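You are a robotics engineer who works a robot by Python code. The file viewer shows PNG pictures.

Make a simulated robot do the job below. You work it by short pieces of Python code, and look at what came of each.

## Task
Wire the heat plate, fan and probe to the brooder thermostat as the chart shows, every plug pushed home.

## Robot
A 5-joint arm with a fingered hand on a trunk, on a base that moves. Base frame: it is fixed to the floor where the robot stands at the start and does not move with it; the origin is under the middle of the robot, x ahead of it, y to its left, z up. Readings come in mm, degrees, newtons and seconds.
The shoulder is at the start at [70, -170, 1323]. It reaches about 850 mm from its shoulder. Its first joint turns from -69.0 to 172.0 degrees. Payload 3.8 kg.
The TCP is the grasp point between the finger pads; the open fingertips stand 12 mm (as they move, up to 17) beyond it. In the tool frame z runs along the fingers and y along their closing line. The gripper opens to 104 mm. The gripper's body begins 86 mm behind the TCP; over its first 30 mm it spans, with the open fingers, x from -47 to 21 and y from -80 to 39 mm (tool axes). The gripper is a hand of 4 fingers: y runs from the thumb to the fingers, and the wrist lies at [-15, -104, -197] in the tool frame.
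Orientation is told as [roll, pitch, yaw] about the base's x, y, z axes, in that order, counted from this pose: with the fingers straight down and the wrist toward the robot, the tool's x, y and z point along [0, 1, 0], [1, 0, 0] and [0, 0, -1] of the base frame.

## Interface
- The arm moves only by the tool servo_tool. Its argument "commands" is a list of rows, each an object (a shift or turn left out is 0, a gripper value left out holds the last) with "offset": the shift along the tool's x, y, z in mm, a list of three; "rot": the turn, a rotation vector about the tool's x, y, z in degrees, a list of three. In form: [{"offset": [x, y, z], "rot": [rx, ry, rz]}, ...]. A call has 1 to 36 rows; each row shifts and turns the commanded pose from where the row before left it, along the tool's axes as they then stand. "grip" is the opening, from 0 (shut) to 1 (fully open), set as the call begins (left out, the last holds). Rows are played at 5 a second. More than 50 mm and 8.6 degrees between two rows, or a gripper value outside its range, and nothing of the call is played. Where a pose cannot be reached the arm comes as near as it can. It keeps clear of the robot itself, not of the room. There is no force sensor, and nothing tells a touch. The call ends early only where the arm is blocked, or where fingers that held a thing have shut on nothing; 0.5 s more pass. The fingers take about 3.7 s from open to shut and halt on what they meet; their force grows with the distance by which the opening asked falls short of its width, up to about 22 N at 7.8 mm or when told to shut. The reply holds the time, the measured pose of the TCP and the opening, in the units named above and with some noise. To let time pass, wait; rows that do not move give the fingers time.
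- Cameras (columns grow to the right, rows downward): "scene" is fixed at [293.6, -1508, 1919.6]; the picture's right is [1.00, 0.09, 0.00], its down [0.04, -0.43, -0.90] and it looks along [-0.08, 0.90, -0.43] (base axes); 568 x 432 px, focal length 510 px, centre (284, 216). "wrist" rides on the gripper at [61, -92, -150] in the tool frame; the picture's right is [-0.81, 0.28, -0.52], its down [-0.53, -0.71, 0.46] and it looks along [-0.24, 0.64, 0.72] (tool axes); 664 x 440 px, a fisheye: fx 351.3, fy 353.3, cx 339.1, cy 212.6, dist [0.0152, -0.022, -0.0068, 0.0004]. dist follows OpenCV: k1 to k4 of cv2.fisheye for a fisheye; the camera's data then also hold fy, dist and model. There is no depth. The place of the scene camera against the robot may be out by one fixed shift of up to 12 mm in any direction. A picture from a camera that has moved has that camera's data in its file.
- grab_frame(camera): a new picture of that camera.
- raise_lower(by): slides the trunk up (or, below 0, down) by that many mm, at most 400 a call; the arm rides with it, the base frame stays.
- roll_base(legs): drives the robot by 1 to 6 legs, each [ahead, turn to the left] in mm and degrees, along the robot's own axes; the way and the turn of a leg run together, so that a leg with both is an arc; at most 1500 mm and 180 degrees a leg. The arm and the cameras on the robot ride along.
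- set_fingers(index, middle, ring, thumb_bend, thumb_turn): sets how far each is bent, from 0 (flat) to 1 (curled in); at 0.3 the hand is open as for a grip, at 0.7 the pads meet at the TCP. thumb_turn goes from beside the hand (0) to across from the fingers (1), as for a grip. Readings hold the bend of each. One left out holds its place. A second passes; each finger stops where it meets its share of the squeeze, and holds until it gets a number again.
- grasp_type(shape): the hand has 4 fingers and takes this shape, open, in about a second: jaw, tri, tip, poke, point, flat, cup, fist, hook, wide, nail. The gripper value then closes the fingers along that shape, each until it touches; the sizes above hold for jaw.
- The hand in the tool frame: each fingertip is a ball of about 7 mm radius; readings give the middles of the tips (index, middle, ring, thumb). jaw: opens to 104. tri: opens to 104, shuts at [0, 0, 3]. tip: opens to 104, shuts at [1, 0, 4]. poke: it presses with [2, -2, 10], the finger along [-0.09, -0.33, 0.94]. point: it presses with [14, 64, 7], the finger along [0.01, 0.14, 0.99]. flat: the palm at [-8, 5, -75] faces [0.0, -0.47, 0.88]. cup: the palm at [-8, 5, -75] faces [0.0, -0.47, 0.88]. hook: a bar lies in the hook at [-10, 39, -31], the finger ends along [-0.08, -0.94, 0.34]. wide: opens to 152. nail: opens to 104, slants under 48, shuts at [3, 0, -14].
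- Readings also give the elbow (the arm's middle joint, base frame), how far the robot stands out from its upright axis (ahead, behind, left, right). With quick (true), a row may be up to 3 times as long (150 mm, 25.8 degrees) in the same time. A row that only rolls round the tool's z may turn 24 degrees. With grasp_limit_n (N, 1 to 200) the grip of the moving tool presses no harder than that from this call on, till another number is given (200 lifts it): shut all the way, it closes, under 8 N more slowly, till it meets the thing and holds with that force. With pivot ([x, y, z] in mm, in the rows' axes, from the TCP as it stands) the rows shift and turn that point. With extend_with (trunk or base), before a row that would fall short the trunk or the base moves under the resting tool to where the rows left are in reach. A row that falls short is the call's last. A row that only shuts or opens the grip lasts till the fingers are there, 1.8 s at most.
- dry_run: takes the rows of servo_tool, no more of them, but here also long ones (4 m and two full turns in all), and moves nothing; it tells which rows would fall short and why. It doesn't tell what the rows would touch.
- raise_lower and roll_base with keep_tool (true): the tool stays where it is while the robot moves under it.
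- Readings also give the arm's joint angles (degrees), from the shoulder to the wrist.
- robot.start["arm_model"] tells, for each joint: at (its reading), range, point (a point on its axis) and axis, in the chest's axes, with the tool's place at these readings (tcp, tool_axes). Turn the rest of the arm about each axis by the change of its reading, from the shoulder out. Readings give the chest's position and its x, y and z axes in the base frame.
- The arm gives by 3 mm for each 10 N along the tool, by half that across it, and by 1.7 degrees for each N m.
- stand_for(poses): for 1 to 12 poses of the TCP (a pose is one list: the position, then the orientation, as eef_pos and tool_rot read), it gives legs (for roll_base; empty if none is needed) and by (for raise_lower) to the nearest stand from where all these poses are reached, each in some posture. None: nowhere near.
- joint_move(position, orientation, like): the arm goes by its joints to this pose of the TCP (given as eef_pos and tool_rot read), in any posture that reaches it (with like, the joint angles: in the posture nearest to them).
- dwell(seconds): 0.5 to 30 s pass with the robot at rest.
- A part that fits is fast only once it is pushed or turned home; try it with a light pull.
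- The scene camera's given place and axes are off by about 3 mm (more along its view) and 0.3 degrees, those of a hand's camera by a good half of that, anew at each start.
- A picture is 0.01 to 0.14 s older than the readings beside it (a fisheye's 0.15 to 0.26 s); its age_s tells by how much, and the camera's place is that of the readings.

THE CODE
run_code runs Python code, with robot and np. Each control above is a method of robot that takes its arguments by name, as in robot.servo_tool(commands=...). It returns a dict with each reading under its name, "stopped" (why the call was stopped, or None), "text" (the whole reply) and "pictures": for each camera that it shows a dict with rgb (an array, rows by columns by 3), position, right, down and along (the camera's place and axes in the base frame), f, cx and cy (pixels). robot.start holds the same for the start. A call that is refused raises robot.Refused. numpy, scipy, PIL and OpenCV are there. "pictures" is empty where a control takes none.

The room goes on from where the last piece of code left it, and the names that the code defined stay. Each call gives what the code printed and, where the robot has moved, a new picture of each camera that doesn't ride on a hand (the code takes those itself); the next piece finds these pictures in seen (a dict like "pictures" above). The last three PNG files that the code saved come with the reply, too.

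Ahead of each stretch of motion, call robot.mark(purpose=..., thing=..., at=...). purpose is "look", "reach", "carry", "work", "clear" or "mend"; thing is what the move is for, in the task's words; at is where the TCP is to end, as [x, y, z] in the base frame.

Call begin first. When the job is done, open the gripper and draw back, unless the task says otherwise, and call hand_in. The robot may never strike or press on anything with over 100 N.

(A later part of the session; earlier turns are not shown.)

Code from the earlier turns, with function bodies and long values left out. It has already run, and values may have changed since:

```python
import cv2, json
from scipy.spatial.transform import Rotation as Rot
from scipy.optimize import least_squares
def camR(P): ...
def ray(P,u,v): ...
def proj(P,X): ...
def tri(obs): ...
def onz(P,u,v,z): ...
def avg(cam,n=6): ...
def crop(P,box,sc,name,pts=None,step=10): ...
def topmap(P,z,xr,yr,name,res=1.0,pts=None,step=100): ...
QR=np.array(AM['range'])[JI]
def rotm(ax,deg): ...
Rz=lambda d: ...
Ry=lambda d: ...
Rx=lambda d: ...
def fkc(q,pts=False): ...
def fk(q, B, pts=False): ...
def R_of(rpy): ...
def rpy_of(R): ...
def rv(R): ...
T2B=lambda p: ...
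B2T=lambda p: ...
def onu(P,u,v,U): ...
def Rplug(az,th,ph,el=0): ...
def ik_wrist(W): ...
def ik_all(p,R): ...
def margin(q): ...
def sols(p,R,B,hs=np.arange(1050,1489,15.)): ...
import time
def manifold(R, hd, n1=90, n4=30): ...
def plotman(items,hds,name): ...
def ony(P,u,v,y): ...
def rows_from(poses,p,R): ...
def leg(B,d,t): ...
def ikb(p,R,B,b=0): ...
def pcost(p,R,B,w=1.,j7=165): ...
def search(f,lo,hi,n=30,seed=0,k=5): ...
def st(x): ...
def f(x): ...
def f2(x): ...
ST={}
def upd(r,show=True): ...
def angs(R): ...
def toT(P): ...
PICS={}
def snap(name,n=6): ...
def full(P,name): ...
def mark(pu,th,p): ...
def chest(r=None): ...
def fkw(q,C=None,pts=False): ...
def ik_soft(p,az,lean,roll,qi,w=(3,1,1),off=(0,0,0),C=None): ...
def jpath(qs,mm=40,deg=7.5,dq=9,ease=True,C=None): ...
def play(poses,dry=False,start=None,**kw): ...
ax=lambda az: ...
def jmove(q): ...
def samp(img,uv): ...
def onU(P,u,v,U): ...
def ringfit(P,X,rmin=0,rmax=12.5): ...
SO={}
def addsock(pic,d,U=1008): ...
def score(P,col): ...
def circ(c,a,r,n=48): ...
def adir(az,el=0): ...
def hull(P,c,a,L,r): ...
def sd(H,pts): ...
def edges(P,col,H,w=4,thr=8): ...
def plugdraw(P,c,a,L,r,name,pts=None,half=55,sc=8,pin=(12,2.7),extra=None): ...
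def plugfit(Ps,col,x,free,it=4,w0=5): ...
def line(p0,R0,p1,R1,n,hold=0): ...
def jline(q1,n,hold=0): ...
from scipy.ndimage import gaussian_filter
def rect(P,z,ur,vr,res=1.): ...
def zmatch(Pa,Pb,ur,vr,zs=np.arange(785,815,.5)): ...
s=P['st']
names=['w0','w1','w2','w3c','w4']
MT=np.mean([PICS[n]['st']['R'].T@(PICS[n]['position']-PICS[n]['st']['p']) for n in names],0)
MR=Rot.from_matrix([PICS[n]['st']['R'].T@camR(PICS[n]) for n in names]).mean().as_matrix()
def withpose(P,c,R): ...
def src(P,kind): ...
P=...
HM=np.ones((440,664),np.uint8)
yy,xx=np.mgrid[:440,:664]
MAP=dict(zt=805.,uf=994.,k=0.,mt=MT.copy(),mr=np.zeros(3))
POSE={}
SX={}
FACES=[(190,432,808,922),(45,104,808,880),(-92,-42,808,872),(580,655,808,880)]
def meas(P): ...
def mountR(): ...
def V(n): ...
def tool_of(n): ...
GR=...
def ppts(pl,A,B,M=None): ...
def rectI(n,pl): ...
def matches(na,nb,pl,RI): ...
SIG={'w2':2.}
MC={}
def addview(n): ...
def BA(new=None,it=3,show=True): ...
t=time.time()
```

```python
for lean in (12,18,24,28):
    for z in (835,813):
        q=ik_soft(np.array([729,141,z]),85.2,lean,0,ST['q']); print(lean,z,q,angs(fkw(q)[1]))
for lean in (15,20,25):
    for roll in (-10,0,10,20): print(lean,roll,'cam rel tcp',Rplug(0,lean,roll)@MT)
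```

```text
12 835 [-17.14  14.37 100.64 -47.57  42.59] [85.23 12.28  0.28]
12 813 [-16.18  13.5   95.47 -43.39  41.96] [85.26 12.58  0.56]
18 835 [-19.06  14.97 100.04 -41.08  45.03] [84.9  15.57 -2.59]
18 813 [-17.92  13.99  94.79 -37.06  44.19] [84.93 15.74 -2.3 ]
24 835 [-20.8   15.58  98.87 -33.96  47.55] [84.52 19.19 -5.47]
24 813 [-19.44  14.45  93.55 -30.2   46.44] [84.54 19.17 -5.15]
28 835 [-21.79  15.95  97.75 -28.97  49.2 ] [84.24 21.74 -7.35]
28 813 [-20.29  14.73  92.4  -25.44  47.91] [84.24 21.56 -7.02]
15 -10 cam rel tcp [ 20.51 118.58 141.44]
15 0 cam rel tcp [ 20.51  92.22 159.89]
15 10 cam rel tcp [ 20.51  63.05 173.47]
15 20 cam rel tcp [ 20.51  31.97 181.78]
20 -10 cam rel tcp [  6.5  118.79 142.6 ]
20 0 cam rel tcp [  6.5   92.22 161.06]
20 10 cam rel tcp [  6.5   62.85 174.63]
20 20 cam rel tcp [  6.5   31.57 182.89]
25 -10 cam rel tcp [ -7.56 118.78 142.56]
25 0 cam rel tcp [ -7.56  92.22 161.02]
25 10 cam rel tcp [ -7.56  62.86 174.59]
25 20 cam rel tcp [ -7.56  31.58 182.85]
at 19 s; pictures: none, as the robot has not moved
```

```python
upd(robot.grasp_type(shape='tip'))
qa=ik_soft(np.array([729,141,835]),85.5,20,0,ST['q']); print(angs(fkw(qa)[1]))
play(jline(qa,13,3),start=fkw(ST['q']),grip=0.24)
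P=snap('w5'); addview('w5'); full(P,'a.png'); crop(P,(250,220,370,350),8,'b.png')
def autosock(n,ks):
    for k in ks:
        SO[k][n]=ringfit(V(n),SX[k]); print(k,SO[k][n]-proj(V(n),SX[k]),end='; ')
BA(['w5'])
```

```text
t 19.6 stop None | p [733.58 141.89 859.  ] az/lean/roll [85.2 12.1 -0.4] 
  q [-17.5  15.5 105.5 -51.6  43.4] B [ 258.18  197.56   25.02 1406.2 ] w 96.9 tips [[1.3, 58.0, 2.5], [-9.5, -2.5, -44.8], [-25.9, -7.2, -55.6], [0.4, -58.4, 2.2]] [0.31, 0.92, 0.95, 0.31, 0.98]
[85.06 16.57 -3.69]
t 23.6 stop None | p [728.41 141.06 835.3 ] az/lean/roll [84.8 16.5 -3.3] 
  q [-19.6  15.2  99.8 -39.3  45.7] B [ 258.18  197.56   25.02 1406.2 ] w 25.3 tips [[0.6, 18.6, 3.2], [-9.7, -3.6, -47.2], [-25.9, -7.2, -55.6], [-0.2, -19.9, 3.0]] [0.6, 0.93, 0.95, 0.61, 1.0]
  err [-0.58  0.05  0.3 ] [-0.04  0.4  -0.27]
matches 476 rms 0.45 sock rms 0.14 map [ 804.78  998.53   -6.79   61.3   -90.22 -151.53   -0.17   -0.17    0.04] sd [1.69 1.88 1.88 1.26 1.27 1.41 0.06 0.07 0.07]
{'sens': [997.6, 401.1, 849.4], 'o1': [997.7, 341.4, 849.6], 'o2': [998.5, 281.8, 849.3], 'o3': [998.8, 222.1, 849.5], 'hp': [995.6, 620.2, 849.4], 'probe': [1001.0, -61.3, 849.5], 'fan': [1000.0, 77.9, 849.4]}
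  w5 tool [727.78 140.84 834.45] [84.82 16.42 -3.27] vs readings [-0.71 -0.17 -0.41] [-0.04  0.02 -0.  ] nT/nF 193 41
at 24 s; pictures: scene, a.png, b.png
```

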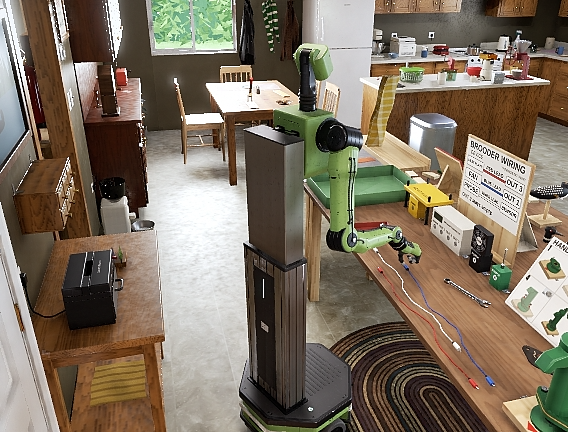

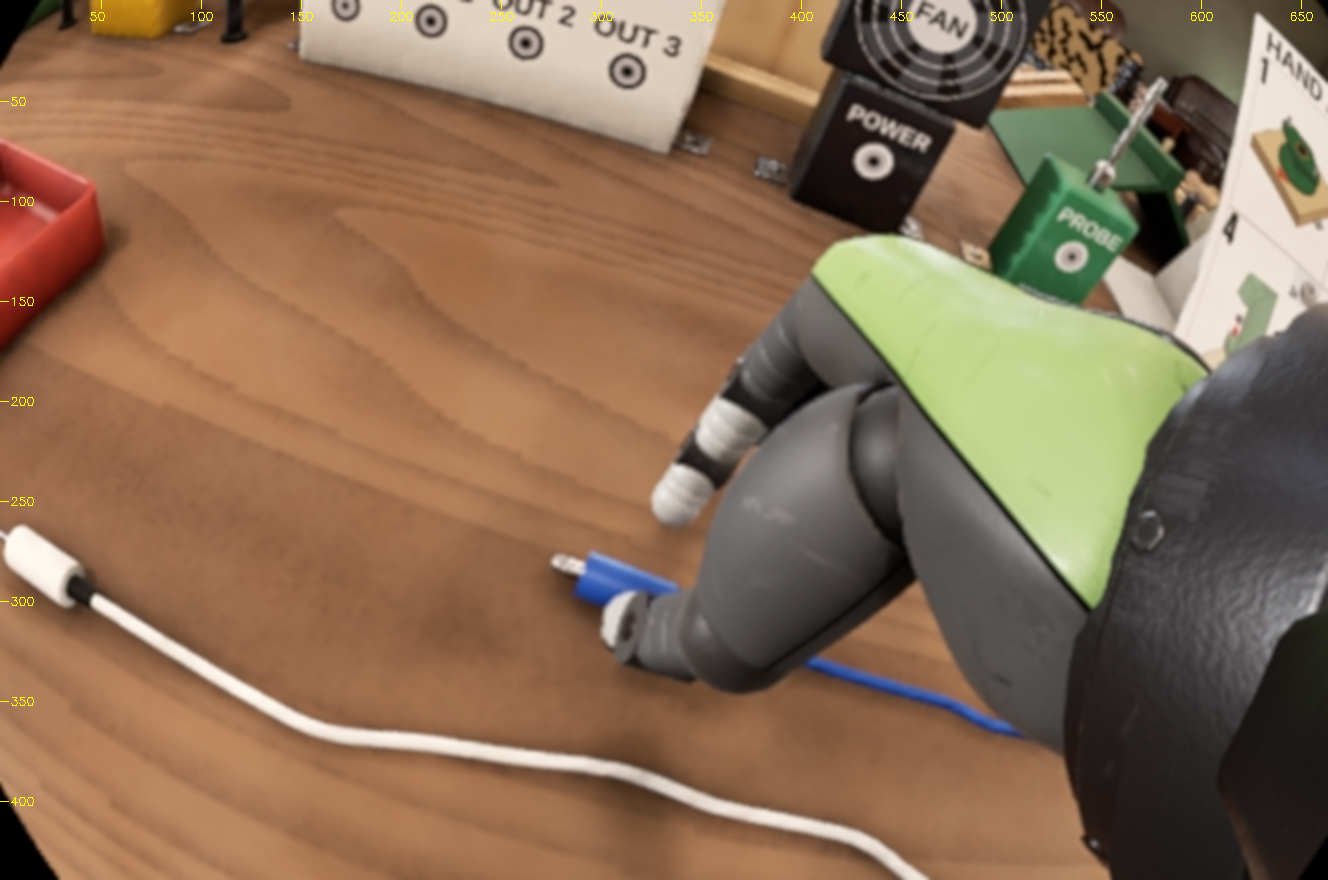

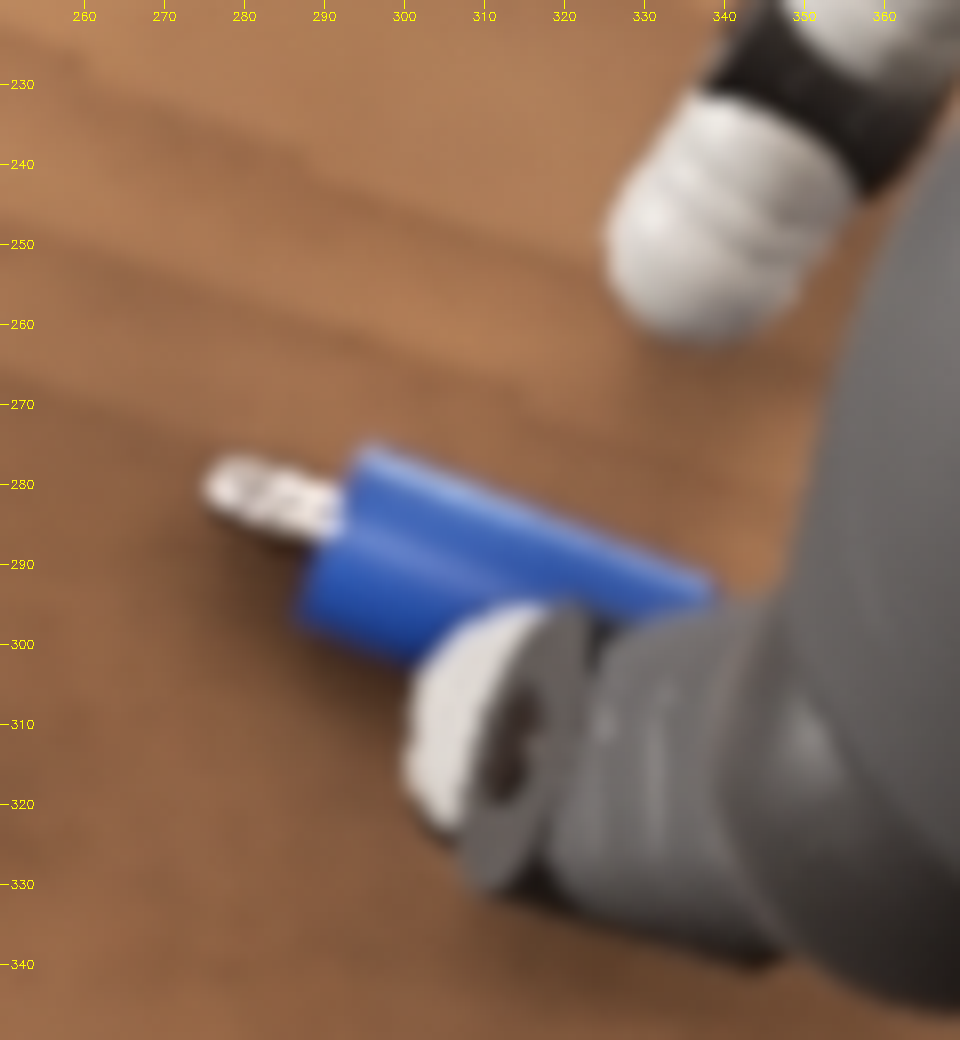

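```python
TIPOBS=[((337.5,250.3),(0.6,18.6,3.2)),((325.5,241.3),(9.4,19.8,3.6)),((350.5,256.5),(-9.7,20.9,4.2)),((344.5,193),(7.8,58.7,3.6)),((290.5,383),(0.3,-59.4,2.0))]
P0=withpose(PICS['w5'],np.zeros(3),np.eye(3))
def toolcam(): return withpose(PICS['w5'],MAP['mt'],mountR())
for uv,X in TIPOBS: print(proj(toolcam(),X)-uv,proj(withpose(P0,np.array([61,-92,-150.]),MR),X)-uv)
import inspect
def BA(new=None,it=3,show=True):
    ns=list(POSE); ix={n:i for i,n in enumerate(ns)}; ME=[meas(PICS[n]) for n in ns]; sk=list(SO); new=new or ns
    Mp=np.array([m[0] for m in ME]); MRs=np.array([m[1] for m in ME]); sg=np.array([SIG.get(n,1.) for n in ns])[:,None]
    so=[(ki,ix[n],ray(P0,*uv)[1]) for ki,k in enumerate(sk) for n,uv in SO[k].items() if n in ix]
    sK,sN,sD=[np.array(x) for x in zip(*so)]; tD=np.array([ray(P0,*uv)[1] for uv,X in TIPOBS]); tX=np.array([X for uv,X in TIPOBS])
    for _ in range(it):
        RI={(n,pl):rectI(n,pl) for n in ns for pl in 'TF'}
        for i,a in enumerate(ns):
            for b in ns[i+1:]:
                if a in new or b in new: MC[a,b]=matches(a,b,'T',RI)+matches(a,b,'F',RI)
        M=[m for (a,b),l in MC.items() if a in ix and b in ix for m in l]
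        ia=np.array([ix[m[0]] for m in M]); ib=np.array([ix[m[1]] for m in M]); isT=np.array([m[2]=='T' for m in M]); da,db,W=[np.array([m[k] for m in M]) for k in (3,4,5)]
        W=W/np.sqrt(max(1,len(ns)/5))
        C0=np.array([POSE[n][0] for n in ns]); R0=np.array([POSE[n][1] for n in ns]); nv=6*len(ns)
        def un(x):
            y=x[:nv].reshape(-1,6); return C0+y[:,:3],Rot.from_rotvec(y[:,3:]*.2,degrees=True).as_matrix()@R0,x[nv:nv+9],x[nv+9:].reshape(-1,3)
        def f(x):
            C,R,g,S=un(x); nrm=np.where(isT[:,None],[0,0,1.],[1,-g[2]/1000,0]); off=np.where(isT,g[0],g[1]-.3*g[2])
            def bp(i,d):
                d=np.einsum('nij,nj->ni',R[i],d); X=C[i]+d*((off-(C[i]*nrm).sum(1))/(d*nrm).sum(1))[:,None]; return np.where(isT[:,None],X[:,:2],X[:,1:])
            r1=np.einsum('nij,nj->ni',W,bp(ia,da)-bp(ib,db)); r1=r1/(1+(r1**2).sum(1,keepdims=True)/4)**.25
            d=np.einsum('nji,nj->ni',R[sN],S[sK]-C[sN]); r2=(d/np.linalg.norm(d,axis=1)[:,None]-sD)*352/.2
            Rm=MR@Rot.from_rotvec(g[6:9],degrees=True).as_matrix()
            r3=(C-Mp-MRs@g[3:6])/.6/sg; r4=Rot.from_matrix(R@np.transpose(MRs@Rm,(0,2,1))).as_rotvec(degrees=True)/.05/sg
            d=(tX-g[3:6])@Rm; r5=(d/np.linalg.norm(d,axis=1)[:,None]-tD)*352/1.1
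            return np.r_[r1.ravel(),r2.ravel(),np.c_[r3,r4].ravel(),r5.ravel(),(g[3:6]-[61,-92,-149.7])/1.3,g[6:9]/.2,(S[:,0]-g[1]-g[2]*(S[:,1]-300)/1000)/1.5]
        x=np.r_[np.zeros(nv),MAP['zt'],MAP['uf'],MAP['k'],MAP['mt'],MAP['mr'],np.ravel([SX[k] for k in sk])]
        r0=f(x); J=np.array([(f(x+1e-3*e)-r0)/1e-3 for e in np.eye(len(x))]).T; H=J.T@J
        for _2 in range(6):
            r0=f(x); dx=np.linalg.solve(H,J.T@r0); s=1.
            while s>.1 and (f(x-s*dx)**2).sum()>r0@r0: s/=2
            x=x-s*dx
        C,R,g,S=un(x); MAP.update(zt=g[0],uf=g[1],k=g[2],mt=g[3:6],mr=g[6:9])
        for n in ns: POSE[n]=(C[ix[n]],R[ix[n]])
        for k,s in zip(sk,S): SX[k]=s
    r0=f(x); CV=np.linalg.inv(H); sdv=np.sqrt(np.diag(CV)); MAP['cov']=(CV,ix,sk,nv)
    if show:
        print('matches',len(M),'rms %.2f'%r0[:2*len(M)].std(),'sock rms %.2f'%r0[2*len(M):2*len(M)+3*len(so)].std(),'map',g,'sd',sdv[nv:nv+9]); print({k:s.round(1).tolist() for k,s in SX.items()})
        for n in new: p,R=tool_of(n); print(' ',n,'tool',p,angs(R),'vs readings',p-ME[ix[n]][0],rv(R@ME[ix[n]][1].T),'nT/nF',int((((ia==ix[n])|(ib==ix[n]))&isT).sum()),int((((ia==ix[n])|(ib==ix[n]))&~isT).sum()))
autosock('w5',['o1','o2','o3','fan','probe']); print(); BA(it=3)
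for n in ('w2','w3c','w4','w5'): x,E,e=plugfit([V(n)],'b',[728,147,MAP['zt']+7,85,0,28,7],[0,1,3,6]+([5] if n in('w2','w3c') else [])); print(n,x)
plugdraw(V('w5'),x[:3],adir(*x[3:5]),28,x[6],'a.png',E[0],pin=(11,2.2))
for uv,X in TIPOBS: print(proj(toolcam(),X)-uv)
```

```text
[0.98 6.38] [1.76 3.7 ]
[0.44 6.07] [1.23 3.35]
[2.65 6.5 ] [3.4  3.94]
[2.   7.47] [2.62 5.16]
[2.55 6.12] [3.51 3.34]
o1 [0.   0.03]; o2 [ 0.03 -0.06]; o3 [0.07 0.04]; fan [ 0.06 -0.02]; probe [-0.16 -0.  ]; 
matches 473 rms 0.46 sock rms 0.16 map [ 802.73  996.55   -6.05   58.78  -92.16 -150.14   -0.23   -0.14    0.09] sd [1.14 1.37 1.82 0.43 0.53 0.78 0.06 0.07 0.07]
{'sens': [995.7, 398.6, 847.4], 'o1': [995.8, 338.9, 847.5], 'o2': [996.5, 279.3, 847.3], 'o3': [996.8, 219.6, 847.4], 'hp': [993.8, 617.4, 847.5], 'probe': [998.8, -63.8, 847.3], 'fan': [997.9, 75.4, 847.3]}
  w0 tool [ 324.19 -378.81 1002.98] [70.58  0.03  0.01] vs readings [0.15 0.18 0.21] [ 0.01 -0.02  0.01] nT/nF 1 0
  w2 tool [ 770.53  161.41 1087.75] [114.98  -0.15   0.06] vs readings [-0.08  2.2   0.47] [-0.12 -0.12  0.02] nT/nF 185 44
  w3c tool [729.75 141.39 925.13] [84.91 10.71 -1.2 ] vs readings [ 1.11 -0.97 -0.03] [ 0.01 -0.02 -0.01] nT/nF 203 51
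  w4 tool [732.98 142.39 859.67] [85.18 12.12 -0.41] vs readings [-0.26  0.81  0.14] [0.06 0.04 0.01] nT/nF 199 33
  w5 tool [727.83 140.64 834.72] [84.82 16.42 -3.29] vs readings [-0.66 -0.37 -0.15] [-0.03  0.   -0.  ] nT/nF 194 36
w2 [727.95 144.46 809.73  85.23   0.    28.26   7.08]
w3c [727.94 144.68 809.73  85.14   0.    27.86   6.98]
w4 [727.68 144.57 809.73  83.19   0.    28.     7.04]
w5 [727.95 144.85 809.73  85.13   0.    28.     6.93]
[-0.58  0.14]
[-1.16 -0.23]
[1.19 0.44]
[0.56 1.72]
[ 0.4 -0.2]
at 24 s; pictures: a.png
```

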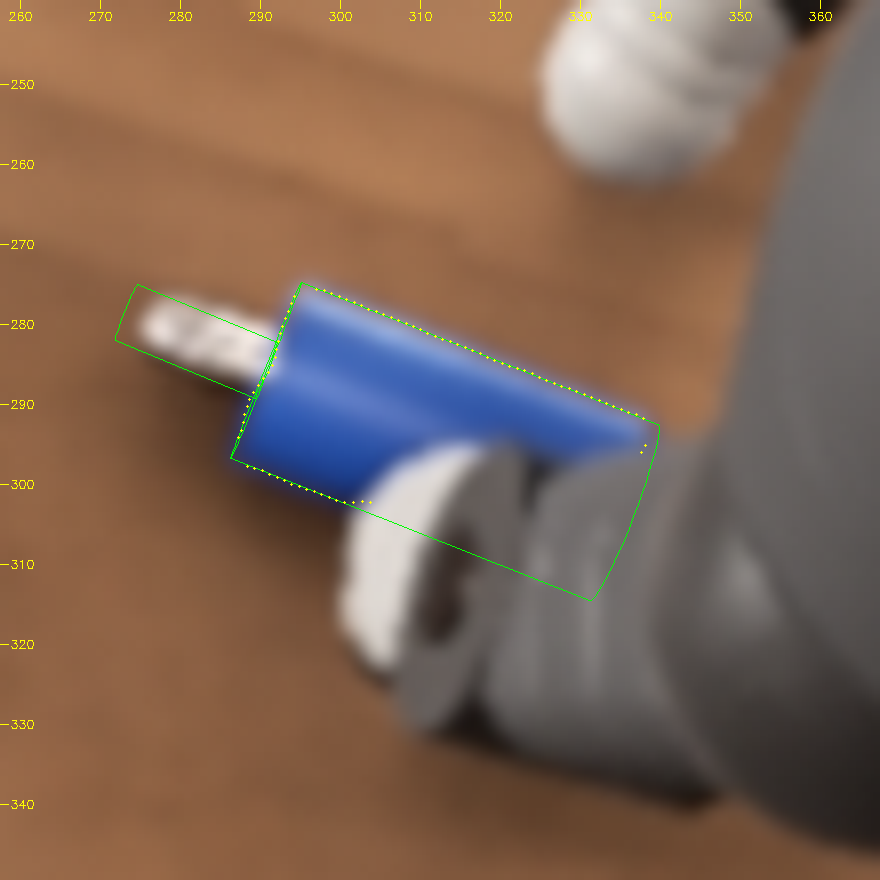

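```python
PIN=np.array([0.2,-0.5,3.1])
def rel_move(n,target,az,lean,roll,off=PIN,rows=5,hold=2,w=(3,1,1),**kw):
    p,R=tool_of(n); pf,Rf=fkw(ST['q']); d=np.array(target)-(p+R@off); da=angs(Rf)-angs(R)
    q=ik_soft(pf+Rf@off+d,az+da[0],lean+da[1],roll+da[2],ST['q'],w=w,off=off); print('delta',d,'q',q,angs(fkw(q)[1]))
    return play(jline(q,rows,hold),start=(pf,Rf),**kw)
bLx=np.array([727.95,144.7,MAP['zt']+7,85.15,0,28,7])
tg=bLx[:3]-4.5*adir(85.15)+[0,0,1.6]
rel_move('w5',tg,85.8,17,0)
P=snap('w6'); addview('w6'); BA(['w6'],show=False); autosock('w6',['o2','o3','fan','probe']); BA(['w6'],it=1)
x,E,e=plugfit([V('w6')],'b',np.r_[bLx[:2],MAP['zt']+7,bLx[3:]],[0,1,3,6]); print(x); p,R=tool_of('w6'); print('tips',p+ST['tips']@R.T)
plugdraw(V('w6'),x[:3],adir(*x[3:5]),28,x[6],'a.png',E[0],pin=(10,2));
```

```text
delta [ -0.03  -1.52 -20.44] q [-17.96  14.21  95.32 -38.01  43.37] [85.55 14.78 -2.2 ]
t 25.8 stop None | p [728.22 140.81 812.9 ] az/lean/roll [85.8 14.7 -2.2] 
  q [-17.9  14.1  95.  -37.7  43. ] B [ 258.05  197.5    25.02 1406.2 ] w 25.3 tips [[0.6, 18.6, 3.2], [-9.7, -3.6, -47.2], [-25.9, -7.2, -55.6], [-0.2, -19.9, 3.0]] [0.6, 0.93, 0.95, 0.61, 1.0]
  err [-0.44  1.96 -1.38] [-0.08  0.01  0.25]
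o2 [ 0.09 -0.07]; o3 [-0.02 -0.  ]; fan [ 0.01 -0.01]; probe [-0.01 -0.05]; matches 732 rms 0.42 sock rms 0.15 map [ 802.59  996.01   -6.73   58.81  -92.21 -150.16   -0.22   -0.14    0.06] sd [1.09 1.33 1.76 0.43 0.52 0.78 0.05 0.06 0.06]
{'sens': [995.1, 398.7, 847.2], 'o1': [995.2, 339.0, 847.4], 'o2': [995.9, 279.4, 847.3], 'o3': [996.4, 219.8, 847.3], 'hp': [993.0, 617.4, 847.3], 'probe': [998.5, -63.4, 847.2], 'fan': [997.5, 75.6, 847.2]}
  w6 tool [729.13 139.89 813.58] [85.71 14.7  -2.27] vs readings [ 0.96 -0.    0.78] [-0.02 -0.07 -0.06] nT/nF 240 19
[727.72 144.93 809.59  85.46   0.    28.     6.92]
tips [[747.88 139.88 811.38]
 [722.24 118.99 856.6 ]
 [717.16 101.52 860.47]
 [709.46 141.94 809.85]]
at 26 s; pictures: scene, a.png
```

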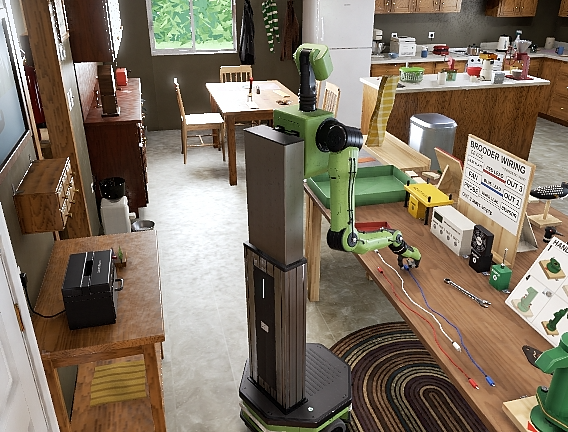

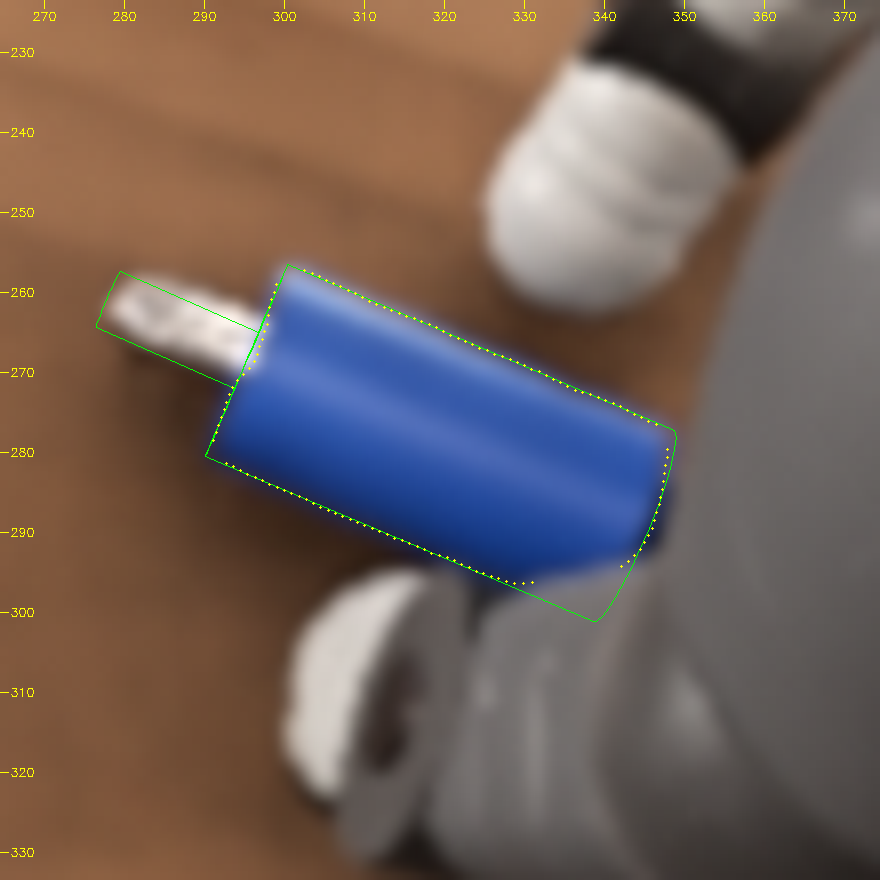

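```python
def grip(g,n=2,**kw): return upd(robot.servo_tool(commands=[{'offset':[0,0,0]}]*n,grip=g,**kw))
grip(0)
P=snap('w7'); addview('w7'); BA(['w7'],it=2,show=False); autosock('w7',['o2','o3','fan','probe']); BA(['w7'],it=1)
x,E,e=plugfit([V('w7')],'b',np.r_[bLx[:2],MAP['zt']+7,bLx[3:]],[0,1,3,6]); print(x); p,R=tool_of('w7'); print('tips',p+ST['tips']@R.T)
plugdraw(V('w7'),x[:3],adir(*x[3:5]),28,x[6],'a.png',E[0],pin=(10,2));
```

```text
t 27.5 stop None | p [728.51 141.03 813.  ] az/lean/roll [85.7 14.7 -2.2] 
  q [-17.9  14.1  95.  -37.7  43.1] B [ 258.09  197.59   25.02 1406.2 ] w 10.2 tips [[2.0, 10.1, 2.4], [-9.3, -2.9, -53.9], [-24.8, -7.0, -62.5], [-0.5, -10.8, 2.0]] [0.68, 0.97, 0.99, 0.67, 1.0]
o2 [ 0.14 -0.16]; o3 [0.07 0.01]; fan [-0.02  0.01]; probe [-0.02  0.01]; matches 1071 rms 0.38 sock rms 0.17 map [ 802.66  995.81   -6.75   58.8   -92.28 -150.21   -0.2    -0.14    0.06] sd [1.07 1.31 1.74 0.42 0.52 0.77 0.05 0.06 0.06]
{'sens': [994.9, 398.6, 847.3], 'o1': [995.1, 339.0, 847.4], 'o2': [995.6, 279.3, 847.4], 'o3': [996.2, 219.8, 847.3], 'hp': [992.8, 617.2, 847.4], 'probe': [998.4, -63.3, 847.2], 'fan': [997.3, 75.7, 847.3]}
  w7 tool [728.28 140.24 813.36] [85.73 14.75 -2.25] vs readings [-0.08  0.17  0.48] [ 0.01 -0.05  0.03] nT/nF 311 28
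[727.22 144.83 809.66  90.92   0.    28.     6.91]
tips [[738.6  142.02 811.94]
 [721.75 117.95 862.96]
 [716.21 101.13 867.17]
 [717.6  141.06 810.87]]
at 28 s; pictures: scene, a.png
```

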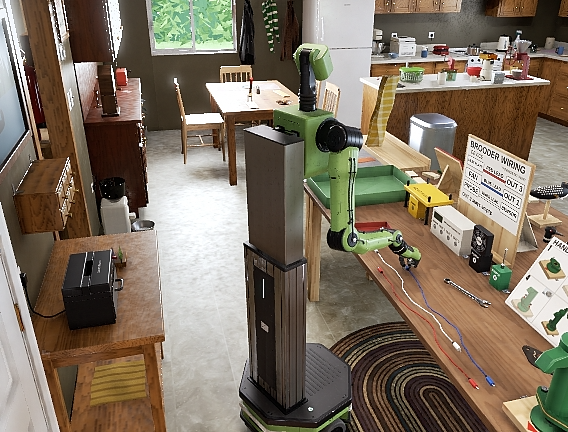

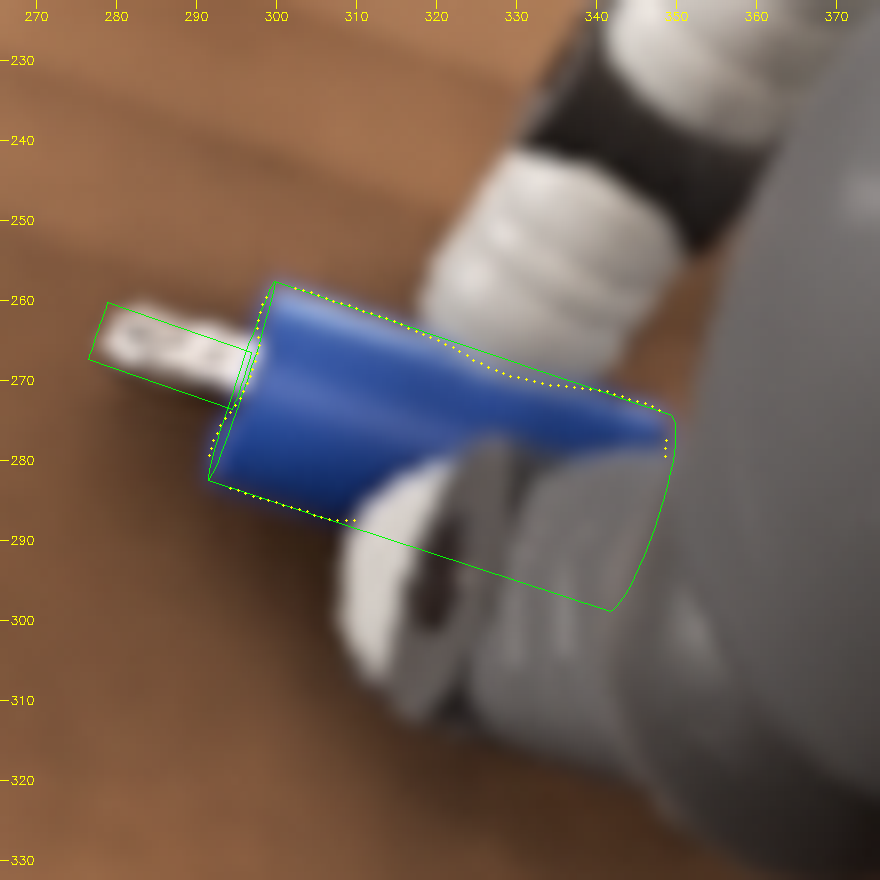

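```python
G={}
def setG(n,x):
    p,R=tool_of(n); G['c']=R.T@(x[:3]-p); G['a']=R.T@adir(*x[3:5]); G['tip']=G['c']+G['a']*(14+G.get('pin',10)); print('G',G)
setG('w7',x)
def nrm(): return adir(np.degrees(np.arctan(-MAP['k']/1000)))
def Rins(roll,a=None,d=None):
    a=G['a'] if a is None else a; d=nrm() if d is None else d
    y=np.array([0,1.,0]); y-=a*(a@y); y/=np.linalg.norm(y); Y=np.cross(d,[0,0,1.]); Y/=np.linalg.norm(Y)
    return rotm(d,roll)@np.c_[d,Y,np.cross(d,Y)]@np.c_[a,y,np.cross(a,y)].T
def ik_axis(tip,d,qi,C=None,off=None,a=None,wa=1.):
    off=G['tip'] if off is None else off; a=G['a'] if a is None else a
    def f(q):
        p,R=fkw(q,C); return np.r_[p+R@off-tip,(R@a-d)*57.3*wa]
    r=least_squares(f,np.clip(qi,QR[:,0]+1.1,QR[:,1]-1.1),bounds=(QR[:,0]+1,QR[:,1]-1)); return r.x,float(np.abs(r.fun).max())
def rollof(R): y=R[:,1]; return float(np.degrees(np.arctan2(-y[2],-y[1])))
def base():
    x,y,h=ST['r']['robot x, y, heading']; b=B2T([x,y,0]); return np.array([b[0],b[1],ST['B'][2],ST['B'][3]])
CB=lambda B:(np.array([B[0],B[1],B[3]]),Rz(B[2]))
B0=base(); print(B0)
for d in (160,200,240):
    for t in (10,15,20,25,30):
        Bq=leg(B0,d,t); o=[]
        for back in (80,-10):
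            q,e=ik_axis(SX['o1']-back*nrm(),nrm(),[5,25,70,-80,125],CB(Bq)); o+=[q.round(),round(e,1),round(rollof(fkw(q,CB(Bq))[1]))]
            if back==80: pa=fkw(q)[0]
        print(d,t,Bq.round(),*o,'at A',pa.round())
```

```text
G {'c': array([ 3.42, -1.54,  4.66]), 'a': array([ 0.96, -0.09,  0.25]), 'tip': array([26.56, -3.71, 10.67])}
[ 272.57  208.61   25.02 1406.2 ]
160 10 [ 411.  289.   35. 1406.] [ -4.   8.  99. -91. 138.] 0.0 34 [ 11.  12.  81. -90. 135.] 0.0 30 at A [742. 164. 856.]
160 15 [ 407.  294.   40. 1406.] [ -5.  13. 100. -94. 143.] 0.0 29 [  9.  16.  82. -93. 139.] 0.0 25 at A [739. 116. 856.]
160 20 [ 403.  300.   45. 1406.] [ -7.  17. 100. -98. 148.] 0.0 24 [  7.  20.  82. -96. 142.] 0.0 19 at A [732.  69. 856.]
160 25 [ 398.  305.   50. 1406.] [  -8.   20.   99. -102.  152.] 0.0 17 [  6.  24.  80. -99. 146.] 0.0 13 at A [720.  22. 855.]
160 30 [ 394.  310.   55. 1406.] [  -9.   23.   97. -106.  155.] 0.0 10 [   4.   28.   78. -102.  148.] 0.0 6 at A [705. -23. 855.]
200 10 [ 446.  309.   35. 1406.] [-10.   8. 106. -91. 139.] 0.0 34 [  4.  12.  90. -92. 136.] 0.0 29 at A [704. 150. 855.]
200 15 [ 441.  316.   40. 1406.] [-12.  13. 106. -94. 145.] 0.0 29 [  2.  17.  90. -95. 140.] 0.0 24 at A [701. 104. 855.]
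200 20 [ 436.  323.   45. 1406.] [-13.  17. 106. -98. 150.] 0.0 23 [  1.  21.  90. -98. 144.] 0.0 18 at A [693.  59. 855.]
200 25 [ 430.  329.   50. 1406.] [ -15.   20.  105. -102.  154.] 0.0 17 [  -1.   25.   88. -102.  148.] 0.0 11 at A [682.  14. 855.]
200 30 [ 424.  336.   55. 1406.] [ -15.   23.  103. -107.  158.] 0.0 10 [  -3.   28.   85. -105.  151.] 0.0 4 at A [666. -30. 855.]
240 10 [ 480.  329.   35. 1406.] [-17.   9. 111. -90. 140.] 0.0 34 [ -3.  13.  97. -93. 138.] 0.0 29 at A [666. 137. 855.]
240 15 [ 474.  337.   40. 1406.] [-19.  13. 112. -93. 146.] 0.0 29 [ -4.  17.  97. -96. 142.] 0.0 23 at A [663.  92. 855.]
240 20 [ 468.  346.   45. 1406.] [-20.  17. 112. -97. 152.] 0.0 24 [  -6.   21.   97. -100.  147.] 0.0 17 at A [655.  48. 854.]
240 25 [ 461.  354.   50. 1406.] [ -21.   21.  111. -101.  157.] 0.0 17 [  -8.   25.   95. -103.  150.] 0.0 10 at A [643.   5. 854.]
240 30 [ 454.  361.   55. 1406.] [ -22.   23.  108. -106.  161.] 0.0 10 [  -9.   28.   92. -107.  153.] 0.0 3 at A [627. -37. 854.]
at 28 s; pictures: none, as the robot has not moved
```

```python
LEG=(165,16); Bq=leg(B0,*LEG)
qp,e=ik_axis(SX['o1']-85*nrm()+[0,0,14],nrm(),[5,25,70,-80,125],CB(Bq)); print(qp,e)
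def lift_q(dz,q=None):
    q=ST['q'] if q is None else q; p,R=fkw(q); return ik_soft(p+(np.array([0,0,dz]) if np.isscalar(dz) else np.array(dz)),*angs(R),q,w=(1,1,1))
q1=lift_q(8); q2=lift_q(22)
Q,ps=jpath([q2,qp],deg=8,dq=10); ps=[fkw(q1),fkw(q2)]+ps
for p,R in ps[::2]: print(p,angs(R))
mark('carry','blue lead plug to OUT 1',SX['o1']-nrm()*18)
play(ps+[ps[-1]],start=fkw(ST['q']))
P=snap('w8'); full(P,'b.png')
def inhand(n,col,name='a.png',draw=True):
    Pt=withpose(PICS[n],MAP['mt'],mountR()); E=edges(Pt,col,hull(Pt,G['c'],G['a'],28,7))
    plugdraw(Pt,G['c'],G['a'],28,6.92,name,E,pin=(G.get('pin',10),2))
inhand('w8','b')
```

```text
[ -6.93  13.48 104.31 -98.01 144.42] 3.410605131648481e-13
[728.41 139.24 820.96] [85.66 14.68 -2.31]
[728.52 139.78 835.19] [82.32 16.02 -0.54]
[729.54 141.01 837.13] [69.3  20.31  7.08]
[731.19 140.4  840.39] [55.71 22.33 14.39]
[732.94 137.59 844.63] [41.12 22.23 20.74]
[734.08 132.38 849.72] [25.35 20.35 25.56]
[733.83 124.79 855.75] [ 8.59 17.33 28.42]
[731.47 115.05 863.  ] [-8.54 14.19 29.18]
[727.94 106.59 869.49] [-21.19  12.42  28.52]
t 32.0 stop None | p [729.54 106.63 870.4 ] az/lean/roll [-20.8  12.7  28.5] 
  q [ -7.1  13.7 104.5 -97.9 144.3] B [ 258.18  197.56   25.02 1406.2 ] w 9.9 tips [[2.0, 10.1, 2.4], [-7.6, -2.1, -58.5], [-24.7, -4.2, -64.8], [2.0, -10.2, 2.2]] [0.68, 1.0, 1.0, 0.67, 1.0]
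  err [1.6  0.04 0.91] [-0.1  -0.23  0.26]
at 32 s; pictures: scene, b.png, a.png
```

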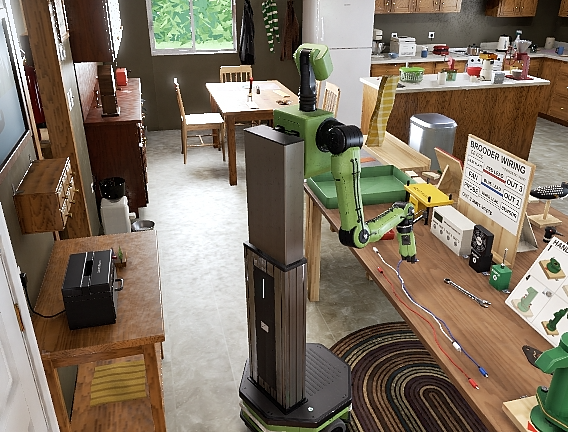

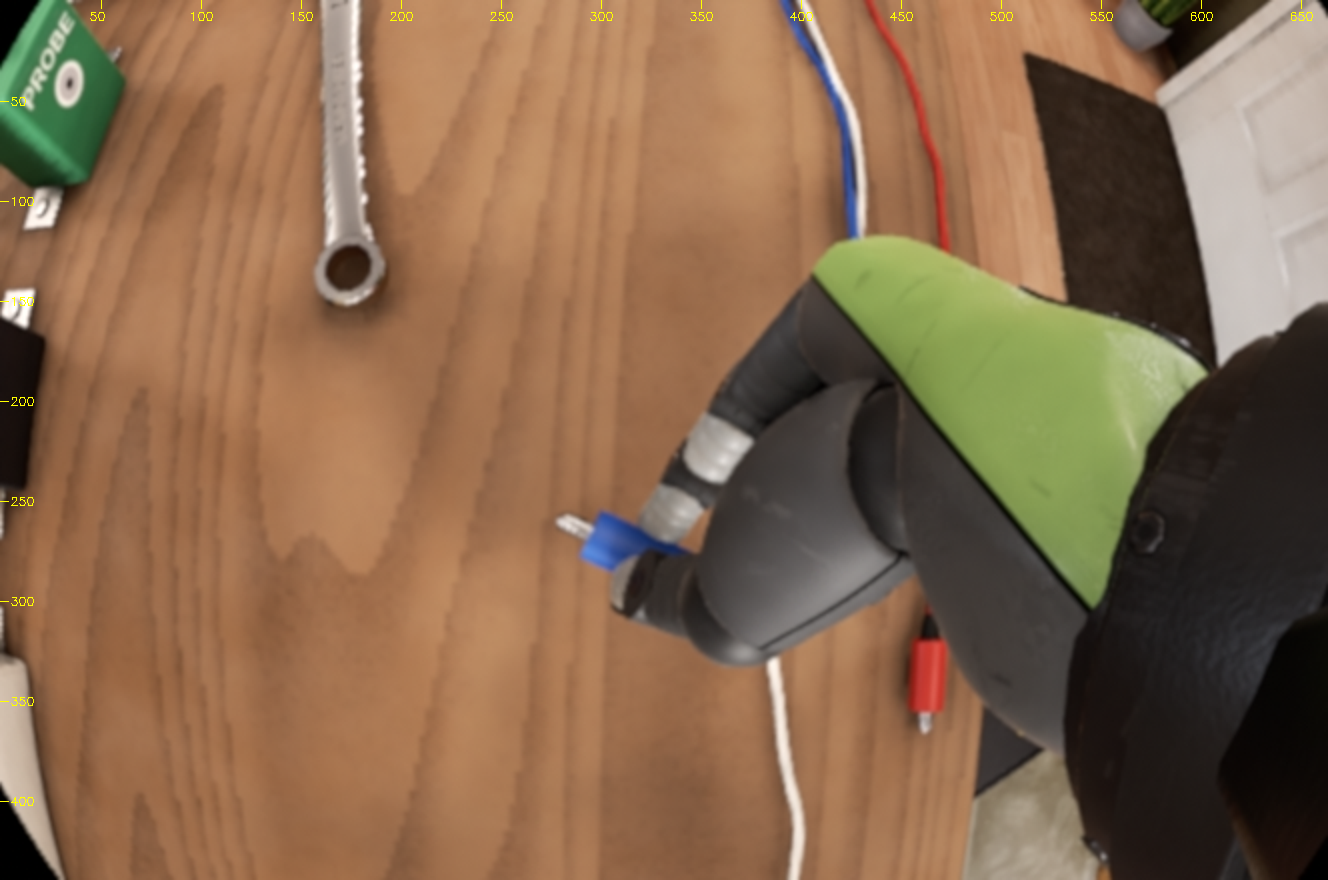

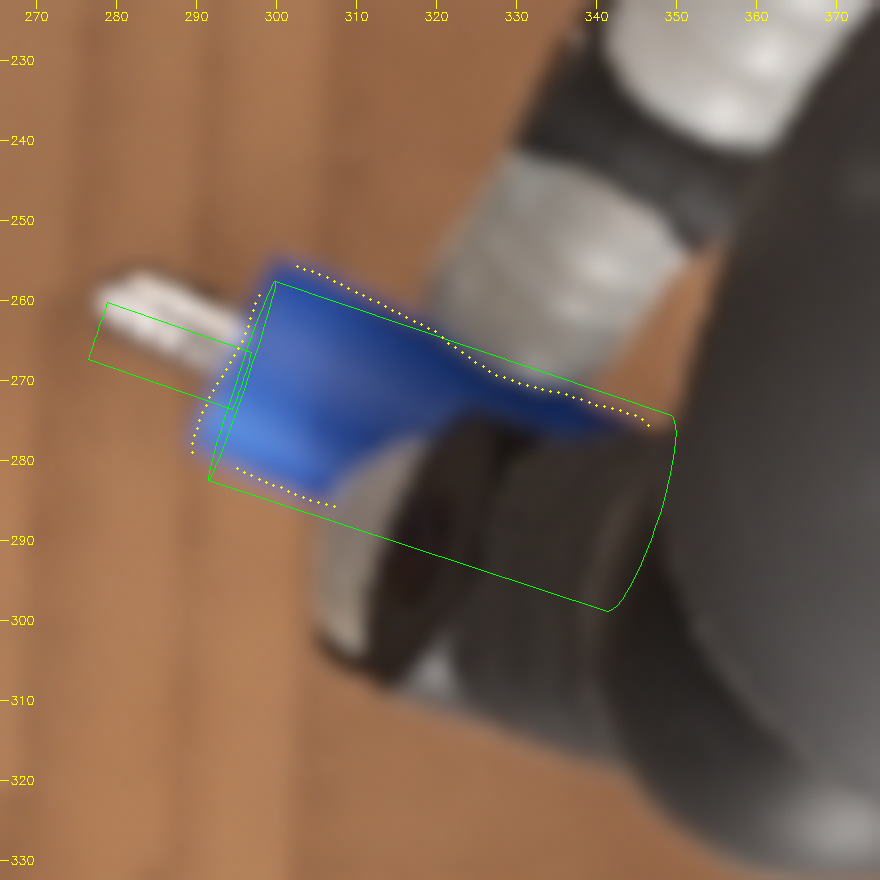

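```python
upd(robot.roll_base(legs=[list(map(float,LEG))])); upd(robot.dwell(seconds=0.5)); print(ST['r']['chest axes'],base())
P=snap('w9'); full(P,'b.png'); inhand('w9','b')
addview('w8'); addview('w9'); BA(['w8','w9'],it=3)
print({k:proj(V('w9'),s) for k,s in SX.items()})
```

```text
t 34.1 stop None | p [878.54 326.52 871.4 ] az/lean/roll [-4.8 12.7 28.6] 
  q [ -7.2  13.6 104.7 -97.9 144.2] B [ 402.62  283.78   41.01 1406.3 ] w 9.9 tips [[2.0, 10.1, 2.4], [-7.6, -2.1, -58.5], [-24.7, -4.2, -64.8], [2.0, -10.2, 2.2]] [0.68, 1.0, 1.0, 0.67, 1.0]
t 34.6 stop None | p [879.47 327.36 872.  ] az/lean/roll [-4.8 12.6 28.6] 
  q [ -7.1  13.6 104.7 -98.  144.2] B [ 401.84  284.58   41.02 1407.2 ] w 9.9 tips [[2.0, 10.1, 2.4], [-7.6, -2.1, -58.5], [-24.7, -4.2, -64.8], [2.0, -10.2, 2.2]] [0.68, 1.0, 1.0, 0.67, 1.0]
[[0.4935, 0.8696, 0.0139], [-0.8697, 0.4936, -0.0004], [-0.0072, -0.0119, 0.9999]] [ 415.79  297.69   41.02 1407.2 ]
matches 1443 rms 0.36 sock rms 0.18 map [ 801.76  997.67   -6.62   58.69  -91.91 -149.38   -0.14   -0.06    0.08] sd [0.71 0.59 1.15 0.28 0.35 0.62 0.03 0.03 0.05]
{'sens': [996.8, 399.1, 846.7], 'o1': [997.1, 339.3, 846.8], 'o2': [997.6, 279.4, 846.8], 'o3': [998.2, 219.7, 846.7], 'hp': [994.8, 618.3, 846.7], 'probe': [1000.3, -64.4, 846.7], 'fan': [999.2, 75.1, 846.7]}
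  w8 tool [728.21 104.92 870.63] [-20.75  12.76  28.36] vs readings [-0.02 -0.72  0.27] [-0.13 -0.03  0.03] nT/nF 136 12
  w9 tool [878.57 326.79 870.39] [-4.85 12.54 28.57] vs readings [-0.38  0.13 -1.42] [ 0.    0.09 -0.06] nT/nF 159 89
{'sens': array([110.41, 315.86]), 'o1': array([138.16, 225.76]), 'o2': array([174.41, 136.66]), 'o3': array([213.44,  59.94]), 'hp': array([ 92.13, 529.55]), 'probe': array([ 342.04, -116.6 ]), 'fan': array([293.13, -60.37])}
at 35 s; pictures: scene, b.png, a.png
```

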